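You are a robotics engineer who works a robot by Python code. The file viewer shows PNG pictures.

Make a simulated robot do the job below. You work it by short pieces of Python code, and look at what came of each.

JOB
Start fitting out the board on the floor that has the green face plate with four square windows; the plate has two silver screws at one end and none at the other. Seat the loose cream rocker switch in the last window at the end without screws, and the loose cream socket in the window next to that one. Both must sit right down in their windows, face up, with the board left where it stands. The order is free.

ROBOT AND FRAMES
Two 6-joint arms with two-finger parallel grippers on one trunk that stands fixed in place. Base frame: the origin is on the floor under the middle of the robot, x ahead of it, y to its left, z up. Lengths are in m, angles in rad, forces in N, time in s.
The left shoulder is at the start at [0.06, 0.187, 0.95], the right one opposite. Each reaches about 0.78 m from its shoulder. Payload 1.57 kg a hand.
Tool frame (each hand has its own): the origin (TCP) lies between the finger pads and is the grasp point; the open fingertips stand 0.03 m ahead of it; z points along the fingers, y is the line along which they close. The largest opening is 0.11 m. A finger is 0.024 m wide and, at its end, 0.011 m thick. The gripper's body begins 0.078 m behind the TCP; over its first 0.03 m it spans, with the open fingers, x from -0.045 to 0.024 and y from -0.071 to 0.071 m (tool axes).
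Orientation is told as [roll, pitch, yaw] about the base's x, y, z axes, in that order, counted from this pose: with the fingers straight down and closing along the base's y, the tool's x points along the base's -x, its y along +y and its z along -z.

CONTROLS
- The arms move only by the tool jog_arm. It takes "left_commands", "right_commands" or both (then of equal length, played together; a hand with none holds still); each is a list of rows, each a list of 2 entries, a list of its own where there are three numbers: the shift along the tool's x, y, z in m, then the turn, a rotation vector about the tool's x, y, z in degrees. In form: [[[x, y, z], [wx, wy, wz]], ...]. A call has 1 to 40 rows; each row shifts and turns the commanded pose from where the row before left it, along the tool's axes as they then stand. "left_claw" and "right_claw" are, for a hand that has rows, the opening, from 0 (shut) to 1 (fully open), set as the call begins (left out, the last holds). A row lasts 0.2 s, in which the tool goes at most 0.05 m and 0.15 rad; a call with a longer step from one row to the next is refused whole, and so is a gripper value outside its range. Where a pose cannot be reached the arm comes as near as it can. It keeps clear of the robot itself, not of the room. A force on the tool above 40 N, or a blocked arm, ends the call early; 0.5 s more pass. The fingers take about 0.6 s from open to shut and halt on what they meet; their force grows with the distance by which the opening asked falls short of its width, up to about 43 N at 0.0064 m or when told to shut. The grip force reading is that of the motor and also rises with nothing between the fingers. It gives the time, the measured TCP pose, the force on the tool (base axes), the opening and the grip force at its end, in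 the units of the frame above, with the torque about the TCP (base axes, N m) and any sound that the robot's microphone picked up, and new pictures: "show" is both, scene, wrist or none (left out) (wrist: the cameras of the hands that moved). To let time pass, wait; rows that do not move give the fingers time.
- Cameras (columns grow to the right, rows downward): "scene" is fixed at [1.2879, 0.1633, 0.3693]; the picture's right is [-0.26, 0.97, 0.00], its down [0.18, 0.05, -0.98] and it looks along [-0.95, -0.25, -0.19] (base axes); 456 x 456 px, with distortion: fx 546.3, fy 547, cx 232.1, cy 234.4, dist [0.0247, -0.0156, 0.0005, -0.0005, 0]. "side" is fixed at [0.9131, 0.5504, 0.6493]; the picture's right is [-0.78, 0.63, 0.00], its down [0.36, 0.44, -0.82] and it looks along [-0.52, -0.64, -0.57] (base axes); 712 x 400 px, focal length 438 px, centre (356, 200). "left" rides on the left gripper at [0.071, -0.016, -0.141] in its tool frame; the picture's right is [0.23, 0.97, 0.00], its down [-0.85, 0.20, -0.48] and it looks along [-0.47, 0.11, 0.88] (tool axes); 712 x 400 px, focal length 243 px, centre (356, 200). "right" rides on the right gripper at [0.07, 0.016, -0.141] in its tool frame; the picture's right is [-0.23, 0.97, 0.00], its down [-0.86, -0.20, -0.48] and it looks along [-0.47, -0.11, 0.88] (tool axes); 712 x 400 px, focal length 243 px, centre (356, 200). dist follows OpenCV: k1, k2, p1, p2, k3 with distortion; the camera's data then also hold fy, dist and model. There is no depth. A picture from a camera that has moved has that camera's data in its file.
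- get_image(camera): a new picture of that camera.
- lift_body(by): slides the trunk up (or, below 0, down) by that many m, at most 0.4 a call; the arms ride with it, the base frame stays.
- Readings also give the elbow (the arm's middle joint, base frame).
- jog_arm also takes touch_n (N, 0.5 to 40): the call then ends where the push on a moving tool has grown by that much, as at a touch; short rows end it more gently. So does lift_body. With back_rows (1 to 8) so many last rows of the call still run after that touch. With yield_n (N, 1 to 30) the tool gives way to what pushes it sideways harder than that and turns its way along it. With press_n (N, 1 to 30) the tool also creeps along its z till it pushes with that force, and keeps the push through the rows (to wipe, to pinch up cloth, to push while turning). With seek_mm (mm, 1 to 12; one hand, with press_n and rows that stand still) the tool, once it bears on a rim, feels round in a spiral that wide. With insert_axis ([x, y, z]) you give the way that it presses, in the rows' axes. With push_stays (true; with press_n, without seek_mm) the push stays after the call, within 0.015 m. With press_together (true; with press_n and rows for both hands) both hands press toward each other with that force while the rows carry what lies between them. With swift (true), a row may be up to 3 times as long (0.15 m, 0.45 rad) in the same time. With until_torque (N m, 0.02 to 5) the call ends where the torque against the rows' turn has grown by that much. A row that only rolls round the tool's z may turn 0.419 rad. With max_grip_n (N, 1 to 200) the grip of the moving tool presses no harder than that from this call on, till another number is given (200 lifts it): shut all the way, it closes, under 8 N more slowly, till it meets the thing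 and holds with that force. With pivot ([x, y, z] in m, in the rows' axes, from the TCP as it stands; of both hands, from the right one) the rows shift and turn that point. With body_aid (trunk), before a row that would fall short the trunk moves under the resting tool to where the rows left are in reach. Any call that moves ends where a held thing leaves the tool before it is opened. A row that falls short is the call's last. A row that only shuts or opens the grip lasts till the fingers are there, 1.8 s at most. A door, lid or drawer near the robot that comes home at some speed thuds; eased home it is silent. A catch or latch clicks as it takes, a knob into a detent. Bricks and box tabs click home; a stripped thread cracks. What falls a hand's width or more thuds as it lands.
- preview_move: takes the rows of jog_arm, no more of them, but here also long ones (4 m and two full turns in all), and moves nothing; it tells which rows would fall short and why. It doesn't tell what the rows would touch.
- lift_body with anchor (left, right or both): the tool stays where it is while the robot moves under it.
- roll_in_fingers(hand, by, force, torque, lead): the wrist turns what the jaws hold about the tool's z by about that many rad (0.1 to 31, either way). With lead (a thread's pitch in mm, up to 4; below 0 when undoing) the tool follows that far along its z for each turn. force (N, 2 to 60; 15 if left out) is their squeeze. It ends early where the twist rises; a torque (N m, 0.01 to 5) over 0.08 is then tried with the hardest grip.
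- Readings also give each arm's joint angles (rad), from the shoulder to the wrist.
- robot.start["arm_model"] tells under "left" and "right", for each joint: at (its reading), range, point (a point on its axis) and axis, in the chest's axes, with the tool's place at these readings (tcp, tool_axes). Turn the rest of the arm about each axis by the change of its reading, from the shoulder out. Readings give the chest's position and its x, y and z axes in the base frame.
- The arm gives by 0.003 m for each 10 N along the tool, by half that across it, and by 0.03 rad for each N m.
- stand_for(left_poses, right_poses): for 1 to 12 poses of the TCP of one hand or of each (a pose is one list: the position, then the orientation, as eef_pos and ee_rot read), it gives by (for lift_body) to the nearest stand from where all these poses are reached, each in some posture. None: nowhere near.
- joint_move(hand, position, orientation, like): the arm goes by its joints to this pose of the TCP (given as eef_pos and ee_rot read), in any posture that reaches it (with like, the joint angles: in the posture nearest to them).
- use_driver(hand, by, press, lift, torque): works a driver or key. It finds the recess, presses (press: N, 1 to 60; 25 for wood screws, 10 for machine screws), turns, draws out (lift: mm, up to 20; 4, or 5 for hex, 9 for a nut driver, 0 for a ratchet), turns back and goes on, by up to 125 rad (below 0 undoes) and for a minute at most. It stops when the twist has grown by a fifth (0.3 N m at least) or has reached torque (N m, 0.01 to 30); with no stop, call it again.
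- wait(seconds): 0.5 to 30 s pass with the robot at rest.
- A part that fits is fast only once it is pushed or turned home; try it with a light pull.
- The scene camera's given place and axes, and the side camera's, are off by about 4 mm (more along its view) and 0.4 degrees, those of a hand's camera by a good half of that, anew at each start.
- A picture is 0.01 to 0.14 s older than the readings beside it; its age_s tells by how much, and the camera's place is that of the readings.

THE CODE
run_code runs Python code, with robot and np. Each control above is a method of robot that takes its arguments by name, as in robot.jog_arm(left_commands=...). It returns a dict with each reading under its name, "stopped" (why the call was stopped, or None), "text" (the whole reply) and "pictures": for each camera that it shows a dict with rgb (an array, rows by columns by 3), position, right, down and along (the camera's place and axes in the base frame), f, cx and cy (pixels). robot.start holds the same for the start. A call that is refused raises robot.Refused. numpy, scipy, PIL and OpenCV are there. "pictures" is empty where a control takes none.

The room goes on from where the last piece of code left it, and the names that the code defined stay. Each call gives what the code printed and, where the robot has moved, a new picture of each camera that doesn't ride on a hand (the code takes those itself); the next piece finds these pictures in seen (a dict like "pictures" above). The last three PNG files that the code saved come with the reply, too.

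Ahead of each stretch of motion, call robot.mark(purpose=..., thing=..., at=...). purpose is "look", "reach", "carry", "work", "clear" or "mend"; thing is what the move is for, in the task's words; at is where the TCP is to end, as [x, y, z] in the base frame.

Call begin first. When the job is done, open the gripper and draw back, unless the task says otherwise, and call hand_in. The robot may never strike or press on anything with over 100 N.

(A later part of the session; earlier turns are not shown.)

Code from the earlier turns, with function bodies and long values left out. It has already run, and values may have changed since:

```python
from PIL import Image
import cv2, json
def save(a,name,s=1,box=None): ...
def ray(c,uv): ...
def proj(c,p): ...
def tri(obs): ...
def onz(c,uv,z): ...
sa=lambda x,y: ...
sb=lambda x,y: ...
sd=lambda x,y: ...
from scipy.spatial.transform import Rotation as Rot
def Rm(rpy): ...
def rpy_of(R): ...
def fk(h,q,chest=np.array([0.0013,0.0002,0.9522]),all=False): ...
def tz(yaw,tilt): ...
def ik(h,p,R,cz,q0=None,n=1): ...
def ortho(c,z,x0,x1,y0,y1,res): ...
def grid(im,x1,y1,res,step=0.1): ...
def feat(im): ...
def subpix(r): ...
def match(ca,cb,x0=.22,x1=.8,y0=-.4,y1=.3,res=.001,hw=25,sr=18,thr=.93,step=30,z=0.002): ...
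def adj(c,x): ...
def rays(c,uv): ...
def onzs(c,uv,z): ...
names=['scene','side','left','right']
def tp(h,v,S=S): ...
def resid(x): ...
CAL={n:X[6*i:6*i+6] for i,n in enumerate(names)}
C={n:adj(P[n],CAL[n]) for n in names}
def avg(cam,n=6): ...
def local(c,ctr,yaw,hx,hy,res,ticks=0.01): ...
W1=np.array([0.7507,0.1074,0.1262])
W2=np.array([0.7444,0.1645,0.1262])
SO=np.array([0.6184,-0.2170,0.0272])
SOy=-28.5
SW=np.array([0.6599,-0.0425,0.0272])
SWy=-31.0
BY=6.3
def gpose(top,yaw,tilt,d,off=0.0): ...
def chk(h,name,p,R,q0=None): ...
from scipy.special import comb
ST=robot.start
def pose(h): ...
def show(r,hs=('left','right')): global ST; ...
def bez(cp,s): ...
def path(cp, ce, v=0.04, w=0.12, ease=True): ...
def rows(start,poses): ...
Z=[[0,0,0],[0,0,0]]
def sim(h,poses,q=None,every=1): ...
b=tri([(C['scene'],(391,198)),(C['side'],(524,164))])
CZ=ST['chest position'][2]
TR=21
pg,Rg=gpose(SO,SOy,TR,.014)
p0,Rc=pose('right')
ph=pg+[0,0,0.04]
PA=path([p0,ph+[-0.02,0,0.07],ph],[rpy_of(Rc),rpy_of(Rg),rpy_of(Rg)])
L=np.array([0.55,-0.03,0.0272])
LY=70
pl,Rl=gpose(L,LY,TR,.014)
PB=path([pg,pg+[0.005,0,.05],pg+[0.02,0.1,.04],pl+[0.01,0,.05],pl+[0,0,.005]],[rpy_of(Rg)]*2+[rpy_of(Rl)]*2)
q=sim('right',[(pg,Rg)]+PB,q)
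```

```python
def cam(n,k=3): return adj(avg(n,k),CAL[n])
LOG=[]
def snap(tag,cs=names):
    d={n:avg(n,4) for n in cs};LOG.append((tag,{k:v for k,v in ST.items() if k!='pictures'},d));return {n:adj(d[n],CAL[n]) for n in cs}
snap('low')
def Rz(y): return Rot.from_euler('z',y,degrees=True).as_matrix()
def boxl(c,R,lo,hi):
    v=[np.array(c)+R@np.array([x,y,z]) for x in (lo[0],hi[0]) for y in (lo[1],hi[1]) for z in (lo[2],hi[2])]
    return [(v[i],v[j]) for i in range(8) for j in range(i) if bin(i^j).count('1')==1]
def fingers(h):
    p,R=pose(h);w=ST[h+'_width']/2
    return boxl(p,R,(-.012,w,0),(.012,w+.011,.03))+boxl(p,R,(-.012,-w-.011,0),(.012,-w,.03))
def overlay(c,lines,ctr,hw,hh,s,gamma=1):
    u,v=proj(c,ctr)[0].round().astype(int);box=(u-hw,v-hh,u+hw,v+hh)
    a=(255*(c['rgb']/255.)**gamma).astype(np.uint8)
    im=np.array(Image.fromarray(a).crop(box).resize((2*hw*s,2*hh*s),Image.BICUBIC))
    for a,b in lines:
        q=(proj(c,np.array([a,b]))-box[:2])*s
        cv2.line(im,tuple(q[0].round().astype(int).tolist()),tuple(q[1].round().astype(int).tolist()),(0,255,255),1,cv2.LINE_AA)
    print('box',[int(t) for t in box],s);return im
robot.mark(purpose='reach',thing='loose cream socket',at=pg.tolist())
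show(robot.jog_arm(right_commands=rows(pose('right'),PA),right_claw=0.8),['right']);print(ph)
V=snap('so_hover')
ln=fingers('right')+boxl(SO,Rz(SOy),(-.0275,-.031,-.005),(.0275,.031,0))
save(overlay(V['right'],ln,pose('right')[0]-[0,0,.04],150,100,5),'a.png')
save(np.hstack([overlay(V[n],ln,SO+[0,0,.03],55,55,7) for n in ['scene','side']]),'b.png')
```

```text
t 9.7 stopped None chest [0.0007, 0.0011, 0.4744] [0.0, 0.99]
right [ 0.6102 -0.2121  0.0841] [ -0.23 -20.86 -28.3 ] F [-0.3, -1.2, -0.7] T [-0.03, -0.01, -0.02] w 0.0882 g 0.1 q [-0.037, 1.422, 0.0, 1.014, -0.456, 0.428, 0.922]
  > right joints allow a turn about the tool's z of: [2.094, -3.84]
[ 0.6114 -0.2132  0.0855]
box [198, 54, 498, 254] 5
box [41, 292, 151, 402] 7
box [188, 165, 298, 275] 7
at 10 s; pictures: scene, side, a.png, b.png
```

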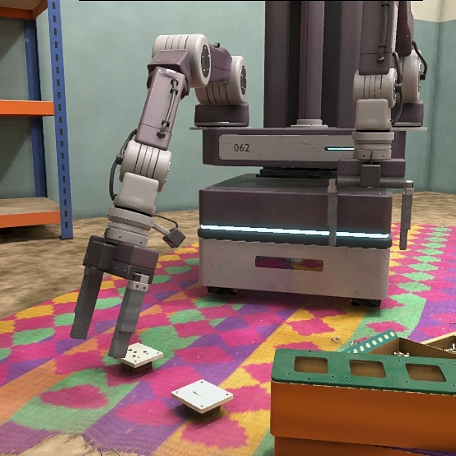

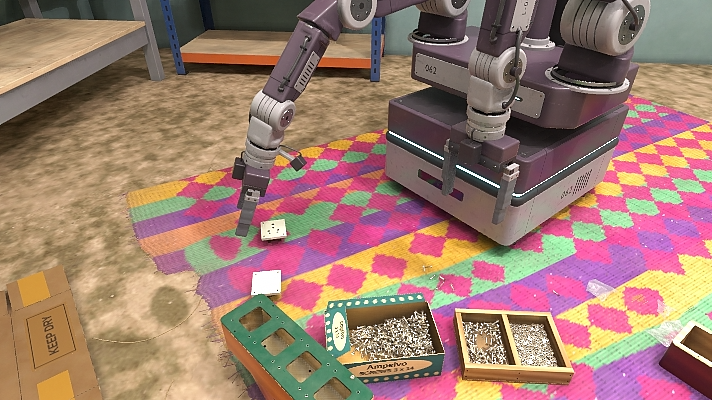

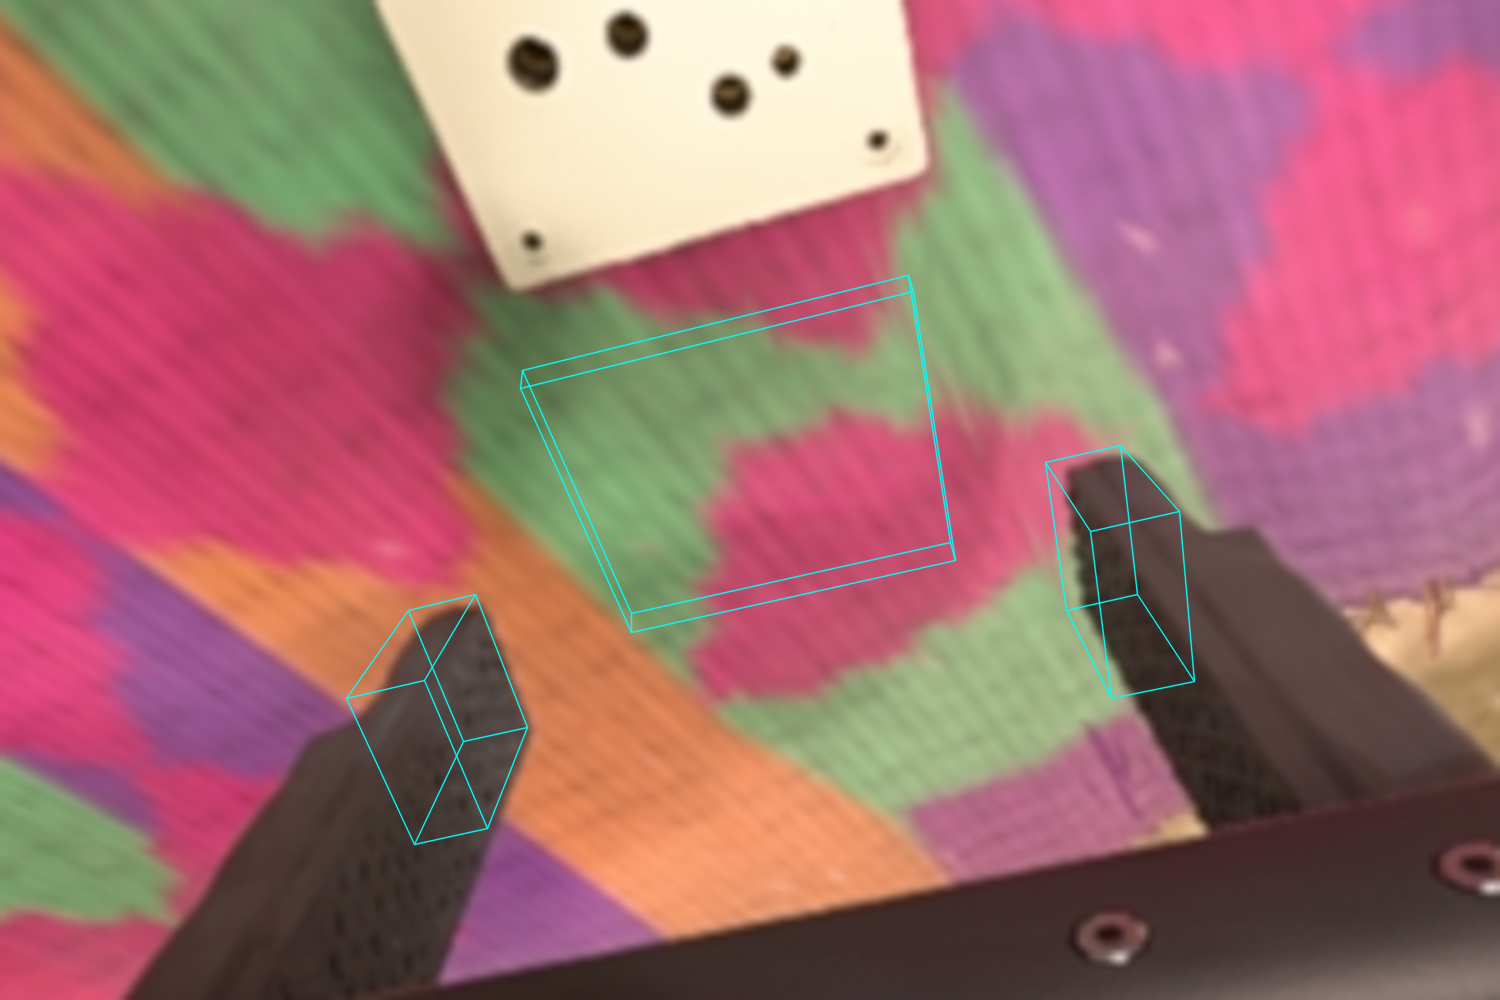

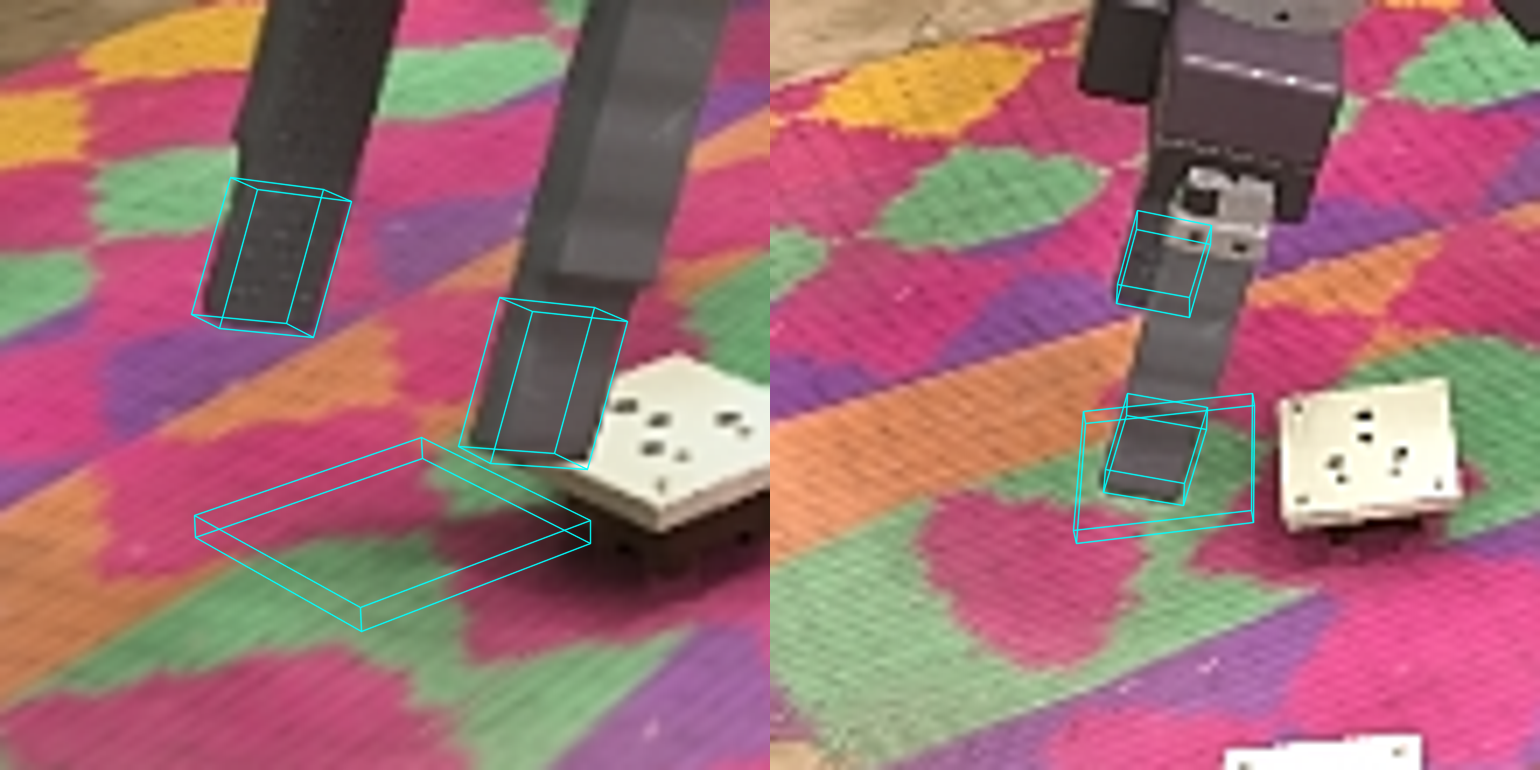

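```python
V=snap('so_hover2')
def blob(c,uv,r):
    g=c['rgb'].astype(float).mean(-1);u,v=uv
    for _ in range(5):
        i0,j0=int(v-r-2),int(u-r-2);n=int(2*r+5);a=g[i0:i0+n,j0:j0+n]
        yy,xx=np.mgrid[i0:i0+n,j0:j0+n]+.5;d=np.hypot(xx-u,yy-v);m=d<=r
        bg=np.median(a[(d>r-1)&(d<r+1)]);lo=a[m].min();w=np.clip(bg-0.35*(bg-lo)-a,0,None)*m
        u,v=(w*xx).sum()/w.sum(),(w*yy).sum()/w.sum()
    return np.array([u,v])
SO1=onz(V['side'],(273.5,229),0.0272);print(SO1)
save(np.vstack([np.hstack([local(V[n],SO1,SOy,.05,.05,.0002) for n in ['scene','side','right']]),np.hstack([local(V[n],SW,SWy,.05,.05,.0002) for n in ['scene','side','right']])]),'a.png')
save(np.vstack([local(V[n],W2,6.3,.04,.1,.0002) for n in ['scene','side']]),'b.png')
save(V['right']['rgb'],'c.png',2)
```

```text
[ 0.564  -0.1811  0.0272]
at 10 s; pictures: a.png, b.png, c.png
```

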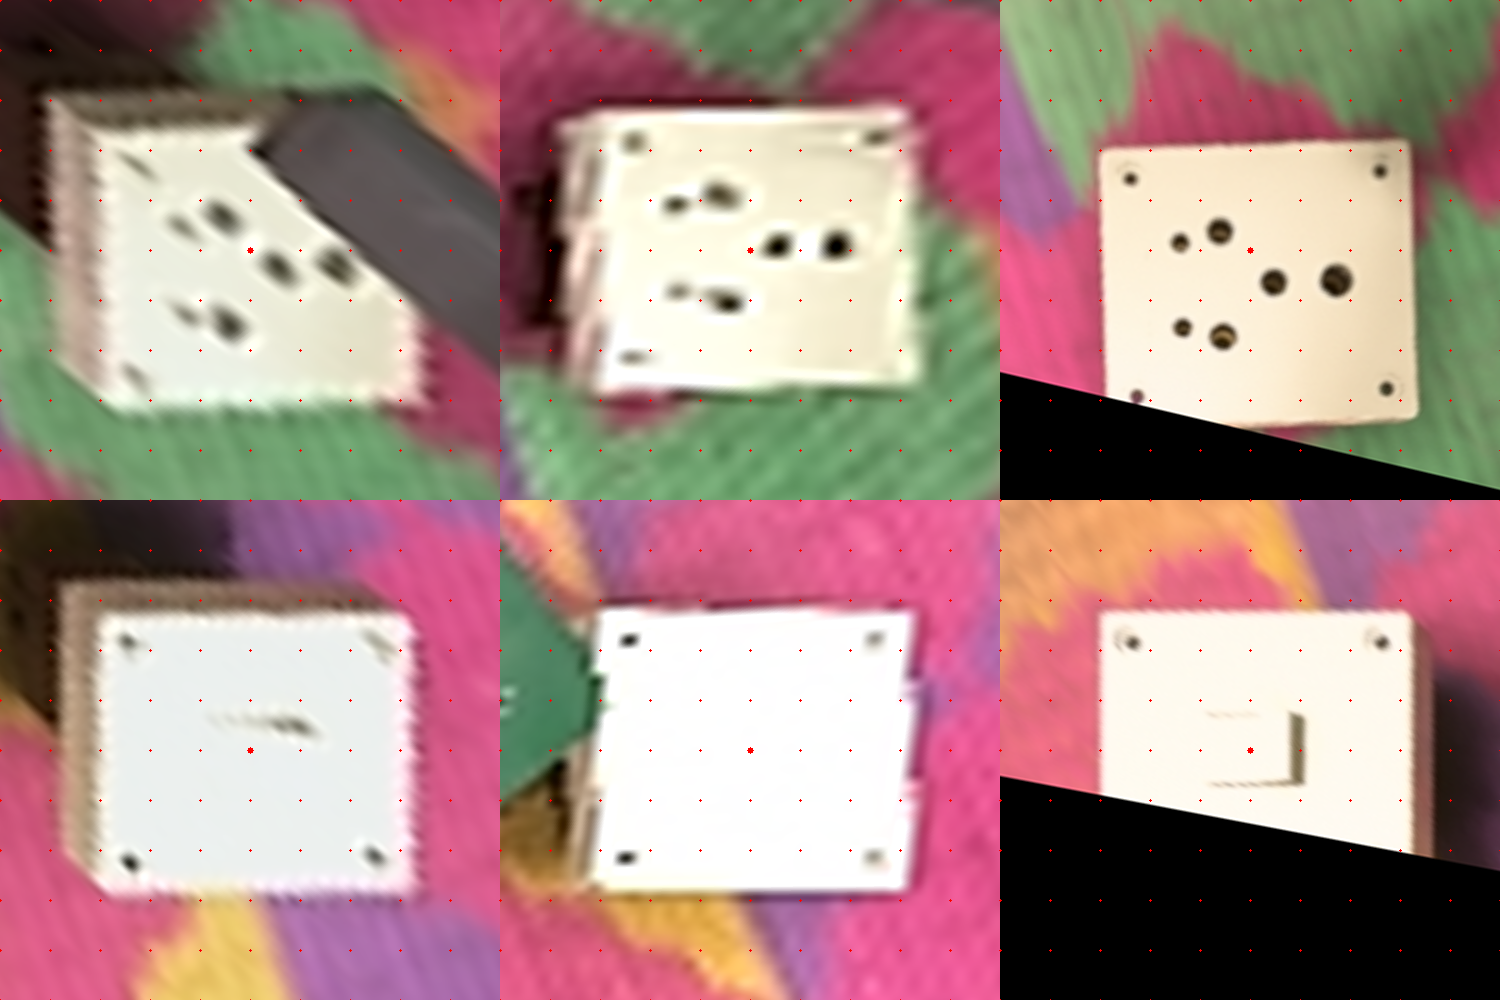

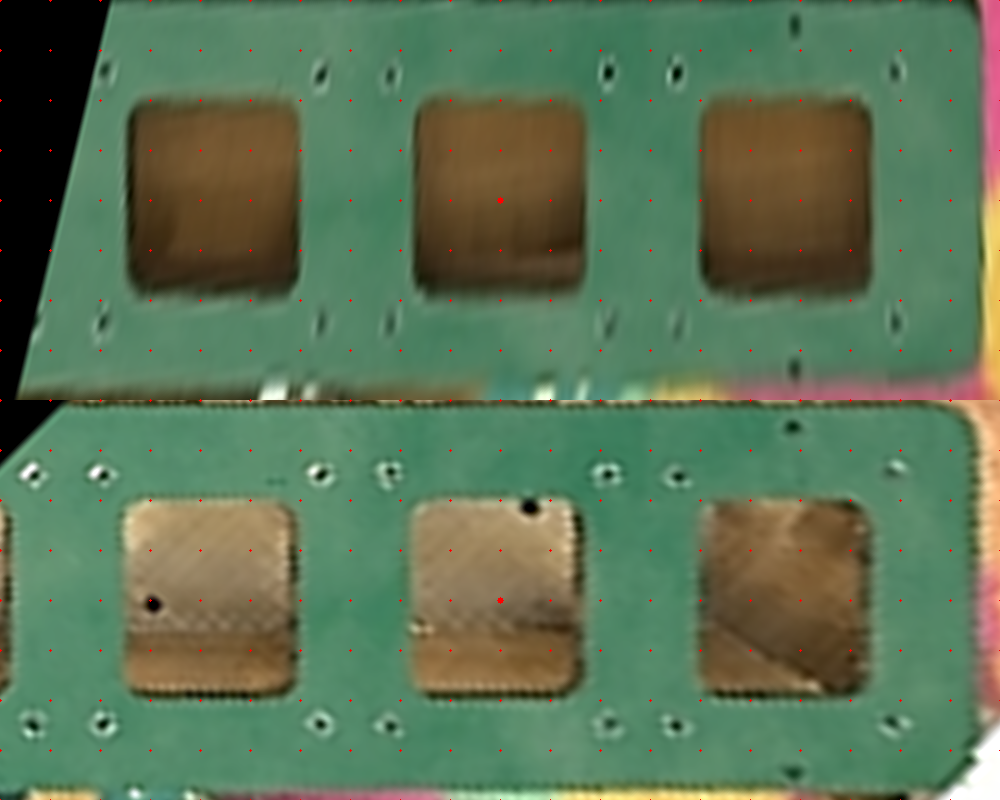

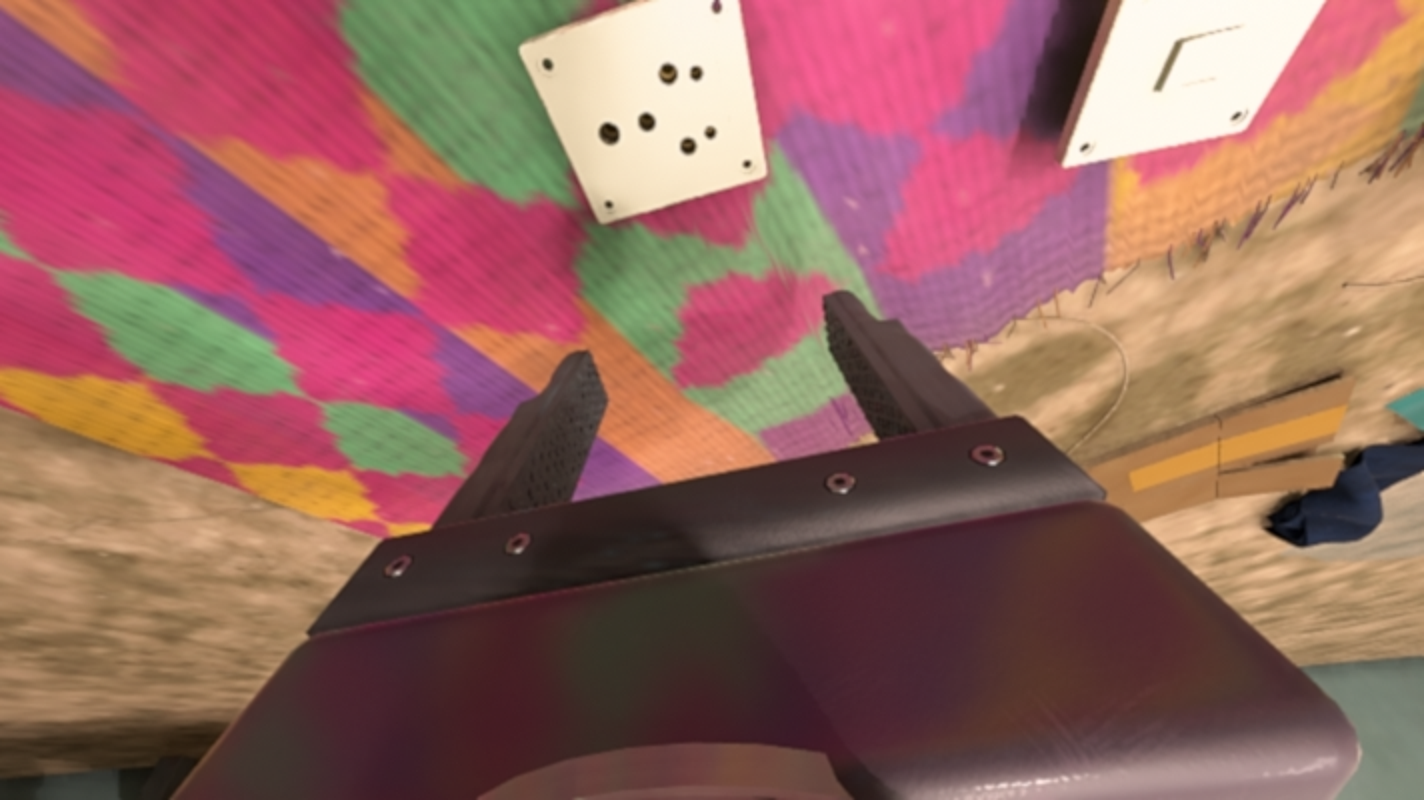

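```python
def unloc(px,ctr,yaw,hx,hy,res): return np.array(ctr)+Rz(yaw)@np.array([hx-px[1]*res,hy-px[0]*res,0])
pp={'scene':[(336,266),(278,268),(220,217),(229,324)],'side':[(335,245),(277,246),(219,194),(227,302)],'right':[(336,280),(273,283),(219,231),(223,336)]}
for i in range(4):
    ob={n:proj(V[n],unloc(pp[n][i],SO1,SOy,.05,.05,.0002))[0] for n in pp}
    for cs in [('scene','side'),('scene','right'),('side','right')]:
        p,e=tri([(V[n],ob[n]) for n in cs]);print(i,cs,p,np.array(e))
print({k:v for k,v in LOG[-1][2]['right'].items() if k!='rgb'})
m=match(C['side'],V['right'],x0=.45,x1=.8,y0=-.45,y1=0.05,step=20)
for a,b in m[::3]: print(onz(C['side'],a,.0015),(onz(V['right'],b,.0015)-onz(C['side'],a,.0015))*1000)
V2=snap('again')
save(np.vstack([np.hstack([local(adj(l[2][n],CAL[n]),SO1,SOy,.05,.05,.00025) for n in ['scene','side','right']]) for l in LOG[-3:]]),'a.png')
```

```text
0 ('scene', 'side') [ 0.5587 -0.1922  0.0302] [0.0005 0.0005]
0 ('scene', 'right') [ 0.5511 -0.1947  0.0261] [0.0009 0.0009]
0 ('side', 'right') [ 0.5536 -0.1966  0.0244] [0.0032 0.0032]
1 ('scene', 'side') [ 0.5641 -0.1818  0.0304] [0.0005 0.0005]
1 ('scene', 'right') [ 0.5567 -0.1836  0.0263] [0.0014 0.0014]
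1 ('side', 'right') [ 0.5592 -0.185   0.0253] [0.0035 0.0035]
2 ('scene', 'side') [ 0.5788 -0.1764  0.0305] [0.0005 0.0005]
2 ('scene', 'right') [ 0.571  -0.1787  0.0262] [0.001 0.001]
2 ('side', 'right') [ 0.5738 -0.1805  0.0247] [0.0033 0.0033]
3 ('scene', 'side') [ 0.559  -0.1679  0.0303] [0.0004 0.0004]
3 ('scene', 'right') [ 0.552  -0.1695  0.0267] [0.0013 0.0013]
3 ('side', 'right') [ 0.5544 -0.1705  0.026 ] [0.0033 0.0033]
{'position': array([ 0.5175, -0.1401,  0.192 ]), 'right': array([0.6502, 0.7557, 0.0776]), 'down': array([ 0.4595, -0.4726,  0.752 ]), 'along': array([ 0.6051, -0.4534, -0.6545]), 'f': 243.0, 'cx': 356.0, 'cy': 200.0, 'age_s': 0.045}
[ 0.7369 -0.0935  0.0015] [-0.9897  0.1005  0.    ]
[ 0.7369 -0.2536  0.0015] [-0.9936 -1.3686  0.    ]
[ 0.6968 -0.1335  0.0015] [-0.7302 -1.1057  0.    ]
[ 0.6768 -0.2936  0.0015] [-0.3747 -0.593   0.    ]
[ 0.5968 -0.3737  0.0015] [-2.5827 -1.6049  0.    ]
[ 0.5567 -0.3337  0.0015] [-0.7032 -0.7705  0.    ]
[ 0.5367 -0.3337  0.0015] [-0.6445 -0.5125  0.    ]
[ 0.5167 -0.2736  0.0015] [-0.7358 -0.5277  0.    ]
[ 0.4967 -0.2936  0.0015] [-0.8277 -0.6555  0.    ]
at 10 s; pictures: a.png
```

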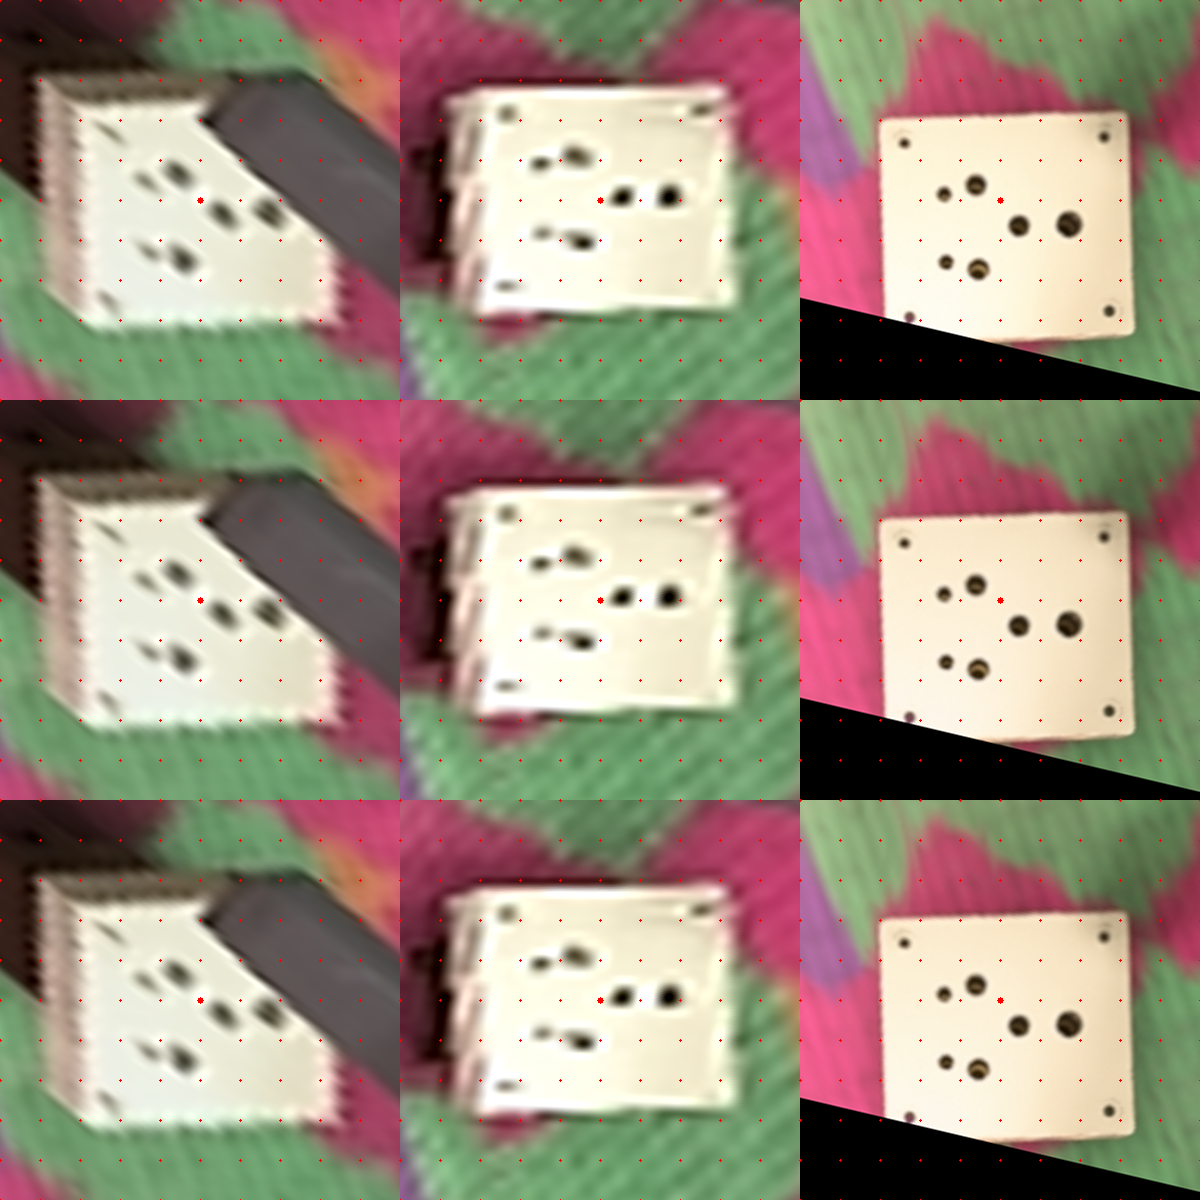

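```python
print({n:V2[n]['age_s'] for n in V2})
show(robot.wait(seconds=1.0),['right'])
V=snap('after wait')
save(V['right']['rgb'],'a.png',2)
save(V['left']['rgb'],'b.png',2)
```

```text
{'scene': 0.082, 'side': 0.125, 'left': 0.032, 'right': 0.045}
t 10.7 stopped None chest [0.0007, 0.0011, 0.4744] [0.0, 0.99]
right [ 0.6102 -0.2123  0.0842] [ -0.17 -20.86 -28.19] F [0.3, 0.1, 0.0] T [0.04, 0.04, -0.01] w 0.0882 g 0.2 q [-0.037, 1.422, 0.0, 1.016, -0.457, 0.428, 0.922]
at 11 s; pictures: scene, side, a.png, b.png
```

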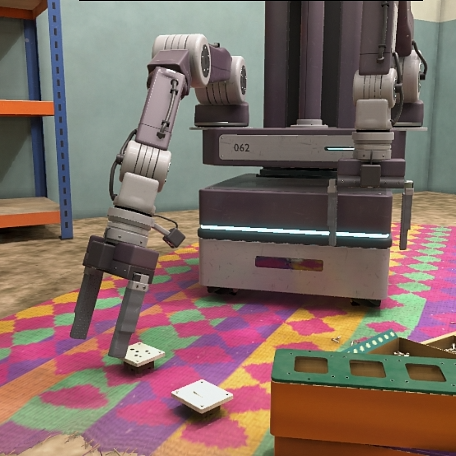

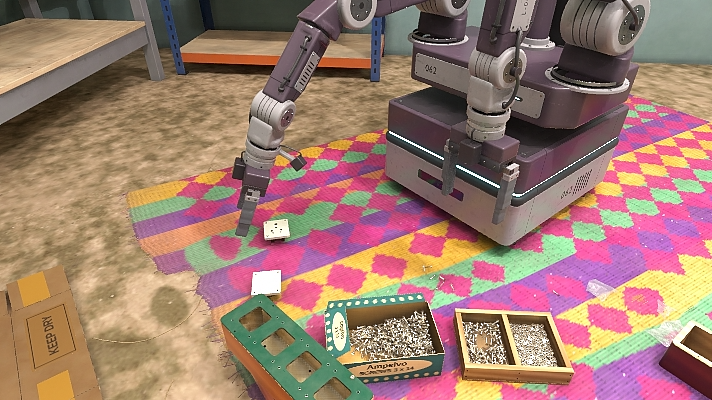

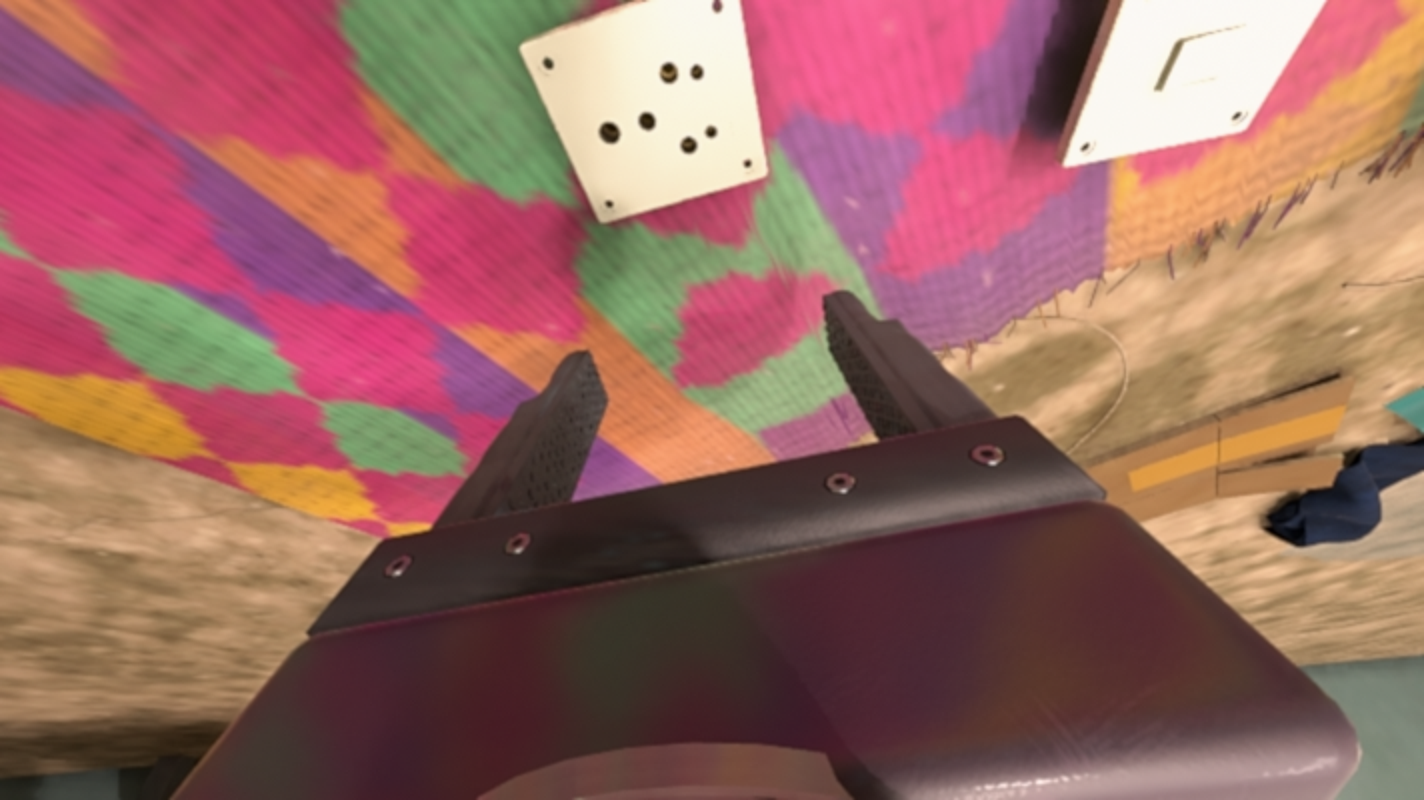

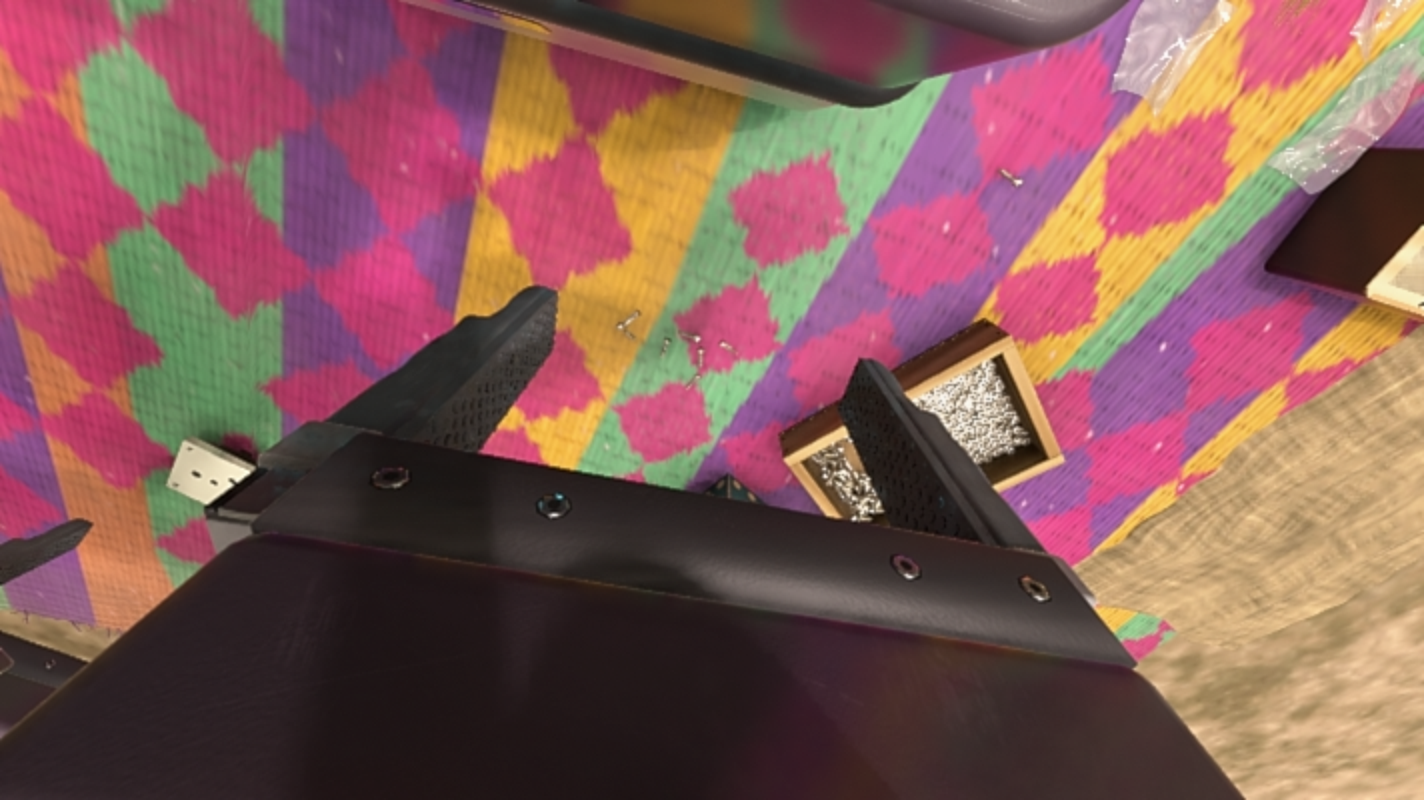

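```python
SO=np.array([0.5574,-0.1794,0.0272]);SOy=-26.7
save(np.hstack([local(V[n],SO,SOy,.04,.04,.0002) for n in names]),'a.png')
TR=11
pg,Rg=gpose(SO,SOy,TR,.014)
p0,Rc=pose('right')
PA=path([p0,pg+[0.01,-0.005,0.035],pg],[rpy_of(Rc),rpy_of(Rg),rpy_of(Rg)],v=0.025)
q=sim('right',PA)
L=np.array([0.54,-0.03,0.0272]);LY=68
pl,Rl=gpose(L,LY,TR,.014)
PB=path([pg,pg+[0,0,.045],pl+[0,0,.045],pl+[0,0,.004]],[rpy_of(Rg)]*2+[rpy_of(Rl)]*2,w=0.14)
q=sim('right',PB,q)
TL=53
chk('left','L',*gpose(L,LY-90,TL,.012))
chk('left','L',*gpose(L+[0,0,.04],LY-90,TL,.012))
chk('left','L',*gpose(L+[0.02,-.02,.04],LY-90,TL,.012))
```

```text
0 [ 0.604 -0.209  0.084] [-0.04  1.41  0.    1.05 -0.43  0.42  0.9 ] dq 0.03 
1 [ 0.593 -0.201  0.081] [-0.04  1.4   0.    1.08 -0.37  0.43  0.84] dq 0.06 
2 [ 0.577 -0.191  0.075] [-0.05  1.39  0.    1.11 -0.29  0.44  0.77] dq 0.08 
3 [ 0.563 -0.183  0.063] [-0.06  1.4   0.    1.13 -0.24  0.44  0.74] dq 0.05 
4 [ 0.556 -0.179  0.051] [-0.06  1.43  0.    1.12 -0.23  0.43  0.74] dq 0.02 
5 [ 0.554 -0.178  0.045] [-0.07  1.44  0.    1.12 -0.24  0.42  0.74] dq 0.02 
0 [ 0.554 -0.175  0.056] [-0.07  1.41  0.    1.16 -0.23  0.42  0.7 ] dq 0.04 
1 [ 0.553 -0.166  0.064] [-0.08  1.37  0.    1.2  -0.2   0.4   0.6 ] dq 0.11 
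2 [ 0.551 -0.154  0.071] [-0.09  1.34  0.    1.24 -0.15  0.38  0.42] dq 0.17 
3 [ 0.55  -0.142  0.075] [-0.11  1.33  0.    1.26 -0.09  0.37  0.24] dq 0.18 
4 [ 0.549 -0.13   0.077] [-0.12  1.32  0.    1.27 -0.02  0.36  0.06] dq 0.19 
5 [ 0.548 -0.118  0.079] [-0.13  1.31  0.    1.27  0.05  0.36 -0.13] dq 0.19 
6 [ 0.546 -0.106  0.079] [-0.15  1.32  0.    1.26  0.11  0.38 -0.31] dq 0.18 
7 [ 0.545 -0.094  0.079] [-0.16  1.32  0.    1.25  0.17  0.4  -0.49] dq 0.17 
8 [ 0.544 -0.081  0.078] [-0.17  1.34  0.    1.22  0.21  0.42 -0.65] dq 0.16 
9 [ 0.542 -0.069  0.076] [-0.19  1.35  0.    1.18  0.24  0.46 -0.8 ] dq 0.15 
10 [ 0.541 -0.057  0.072] [-0.2   1.38  0.    1.13  0.26  0.5  -0.94] dq 0.14 
11 [ 0.54  -0.045  0.066] [-0.22  1.42  0.    1.07  0.28  0.55 -1.07] dq 0.13 
12 [ 0.539 -0.037  0.059] [-0.23  1.46  0.    1.    0.28  0.58 -1.15] dq 0.08 
13 [ 0.539 -0.034  0.049] [-0.24  1.5   0.    0.95  0.28  0.6  -1.18] dq 0.05 
left L tcp [ 0.527 -0.025  0.043] q [-0.45  1.57  0.    1.58  0.07 -0.93  0.  ] err 0.0000 wd 0.427 cam [0.383 0.033 0.071]
left L tcp [ 0.527 -0.025  0.083] q [-0.45  1.43  0.    1.72  0.07 -0.93  0.  ] err 0.0000 wd 0.401 cam [0.383 0.033 0.111]
left L tcp [ 0.547 -0.045  0.083] q [-0.48  1.44  0.    1.6   0.1  -0.83 -0.01] err 0.0000 wd 0.423 cam [0.403 0.013 0.111]
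at 11 s; pictures: a.png
```

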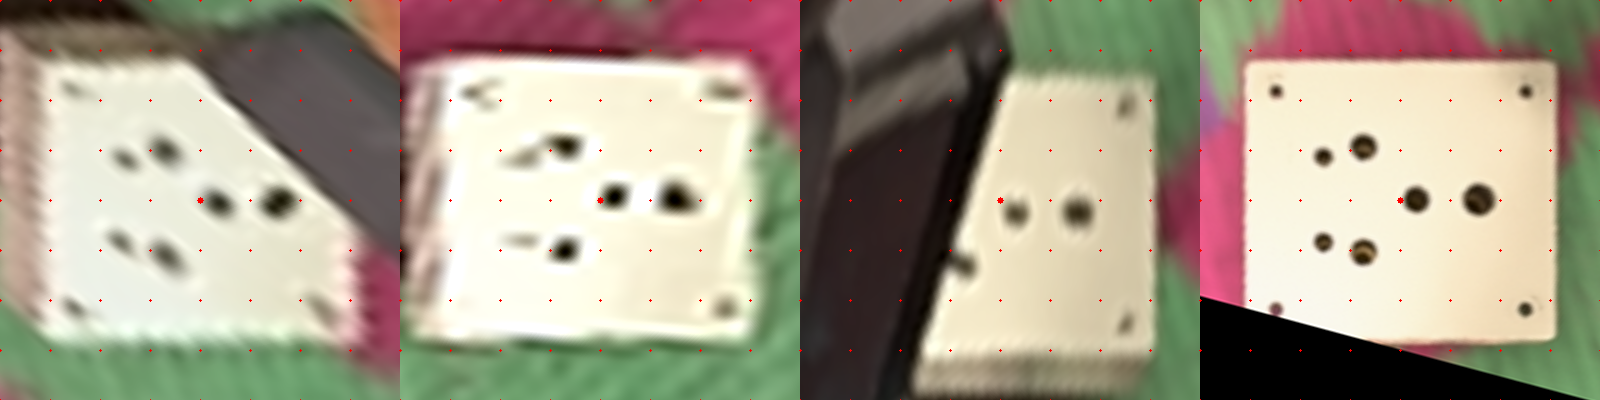

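```python
TR=12
pg,Rg=gpose(SO,SOy,TR,.015)
PA=path([p0,pg+[0.01,-0.005,0.035],pg],[rpy_of(Rc),rpy_of(Rg),rpy_of(Rg)],v=0.025)
L=np.array([0.555,-0.11,0.0272]);LY=63
pl,Rl=gpose(L,LY,TR,.015)
chk('right','L',pl,Rl,q);chk('left','L',*gpose(L,LY-90,TL,.012))
robot.mark(purpose='reach',thing='loose cream socket',at=pg.tolist())
show(robot.jog_arm(right_commands=rows(pose('right'),PA)),['right']);print(pg)
V=snap('so_pre')
ln=fingers('right')+boxl(SO,Rz(SOy),(-.0275,-.031,-.005),(.0275,.031,0))
save(overlay(V['right'],ln,SO,150,100,5),'a.png')
save(np.hstack([overlay(V[n],ln,SO+[0,0,.01],55,55,7) for n in ['scene','side']]),'b.png')
```

```text
right L tcp [ 0.553 -0.114  0.044] q [-0.06  1.51  0.    0.96  0.33  0.59 -1.3 ] err 0.0000 wd 0.508 cam [ 0.508 -0.202  0.167]
left L tcp [ 0.543 -0.104  0.043] q [-0.58  1.61  0.    1.32  0.14 -0.71 -0.04] err 0.0000 wd 0.466 cam [ 0.404 -0.033  0.071]
t 12.3 stopped None chest [0.0007, 0.0011, 0.4744] [0.0, 0.99]
right [ 0.5531 -0.1771  0.0446] [  0.29 -12.03 -26.87] F [-0.3, 0.2, -0.2] T [0.05, 0.0, -0.03] w 0.0882 g 0.0 q [-0.073, 1.44, 0.0, 1.143, -0.284, 0.389, 0.798]
  > right joints allow a turn about the tool's z of: [2.094, -3.84]
[ 0.5537 -0.1776  0.044 ]
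box [203, 83, 503, 283] 5
box [83, 291, 193, 401] 7
box [221, 170, 331, 280] 7
at 12 s; pictures: scene, side, a.png, b.png
```

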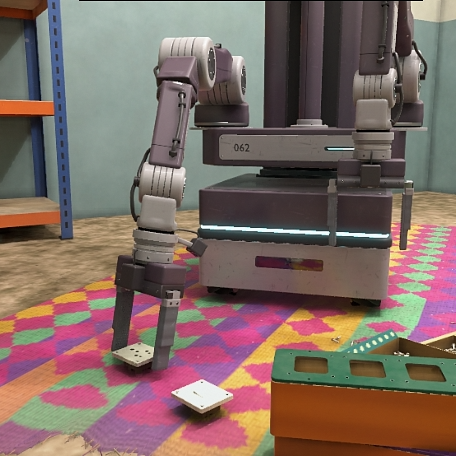

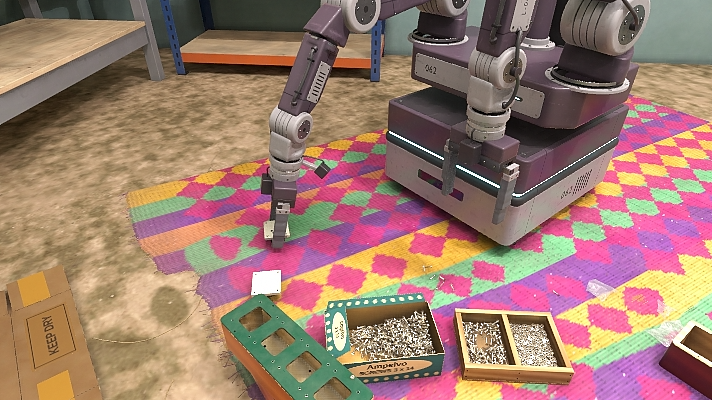

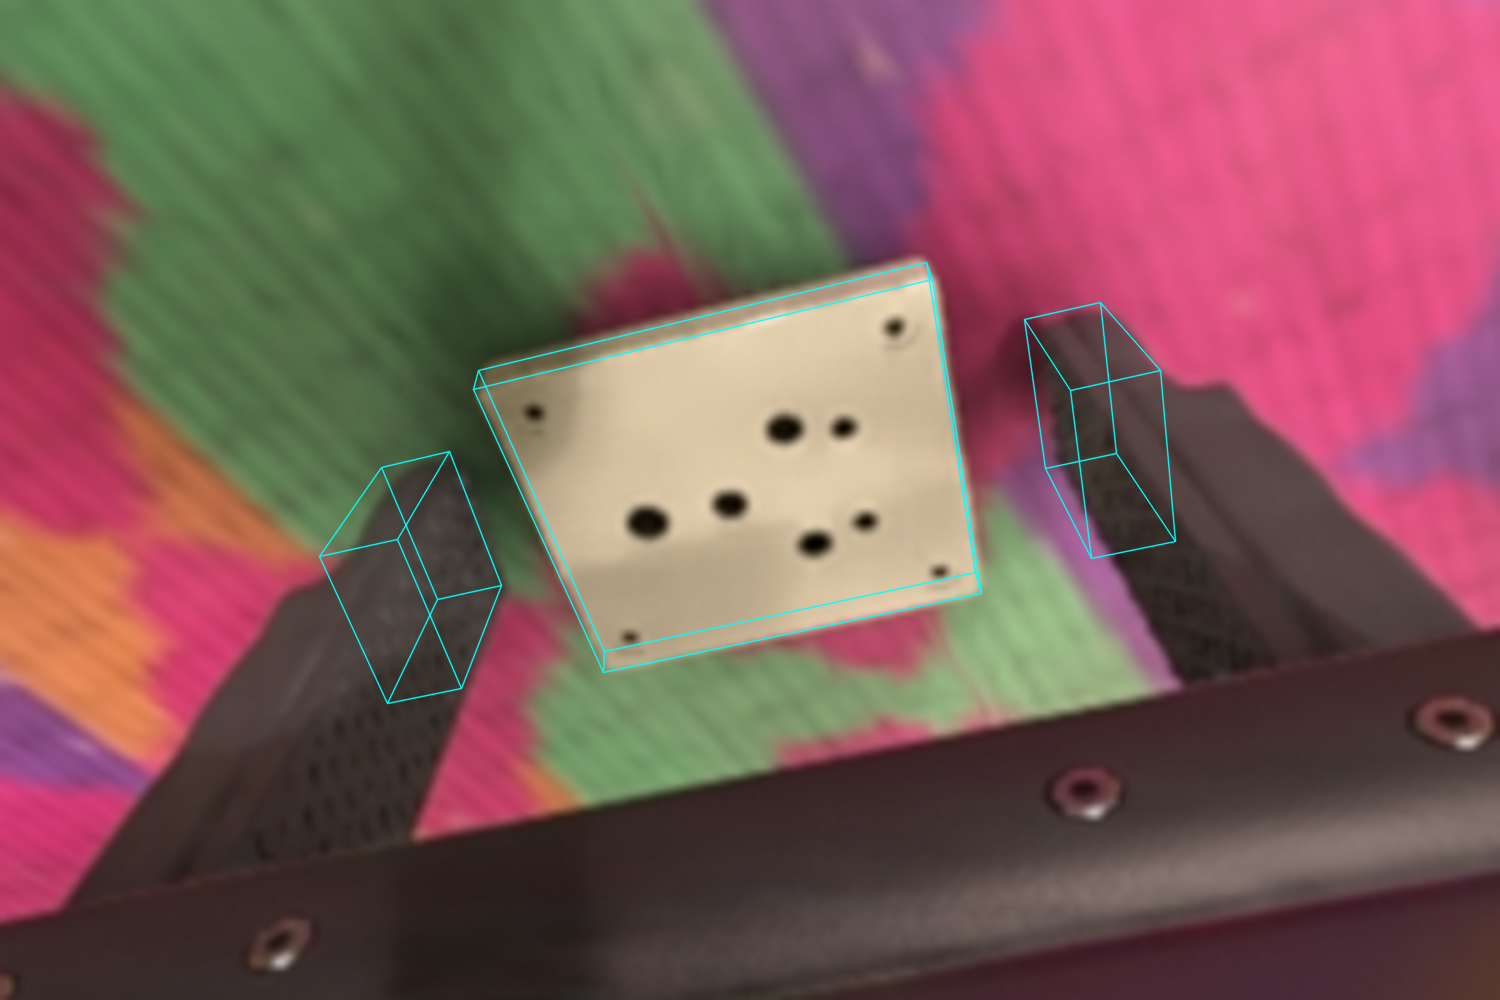

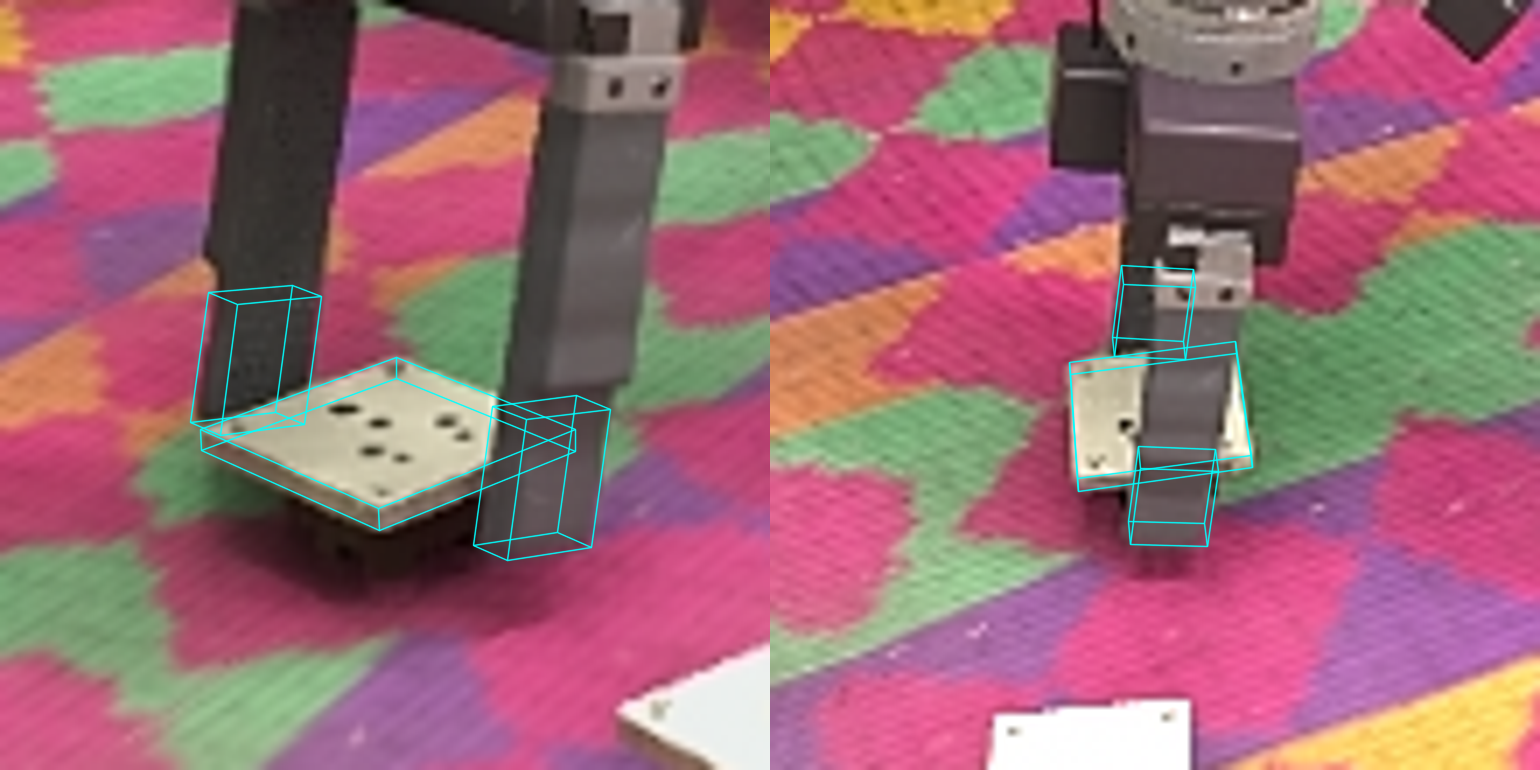

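```python
show(robot.jog_arm(right_commands=[Z],right_claw=0,max_grip_n=20),['right'])
assert 0.056<ST['right_width']<0.065
p0,Rc=pose('right');pl[2]=p0[2]
PB=path([p0,p0+[0,0,.03],pl+[0,0,.03],pl+[0,0,.004]],[rpy_of(Rc)]*2+[rpy_of(Rl)]*2,w=0.14)
robot.mark(purpose='carry',thing='loose cream socket',at=pl.tolist())
show(robot.jog_arm(right_commands=rows(pose('right'),PB)),['right']);print(pl)
V=snap('so_turned')
ln=fingers('right')+boxl(L+[0,0,.004],Rz(LY),(-.0275,-.031,-.005),(.0275,.031,0))
save(overlay(V['right'],ln,L,150,100,4),'a.png')
save(np.hstack([overlay(V[n],ln,L+[0,0,.01],55,55,7) for n in ['scene','side']]),'b.png')
```

```text
t 14.3 stopped None chest [0.0007, 0.0011, 0.4744] [0.0, 0.99]
right [ 0.5536 -0.1769  0.0449] [ -0.06 -11.8  -26.87] F [-0.7, -0.4, -0.1] T [0.0, -0.02, 0.06] w 0.0608 g 17.0 q [-0.073, 1.443, 0.0, 1.129, -0.274, 0.403, 0.787]
  > right joints allow a turn about the tool's z of: [2.094, -3.84]
t 17.7 stopped None chest [0.0007, 0.0011, 0.4744] [0.0, 0.99]
right [ 0.5537 -0.1132  0.0497] [ -0.34 -12.32  62.85] F [0.7, -0.1, -0.4] T [0.0, 0.01, 0.0] w 0.0608 g 16.3 q [-0.061, 1.492, 0.0, 0.979, 0.337, 0.579, -1.311]
  > right joints allow a turn about the tool's z of: [4.189, -1.571]
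[ 0.5531 -0.1137  0.0449]
box [207, 76, 507, 276] 4
box [126, 295, 236, 405] 7
box [238, 185, 348, 295] 7
at 18 s; pictures: scene, side, a.png, b.png
```

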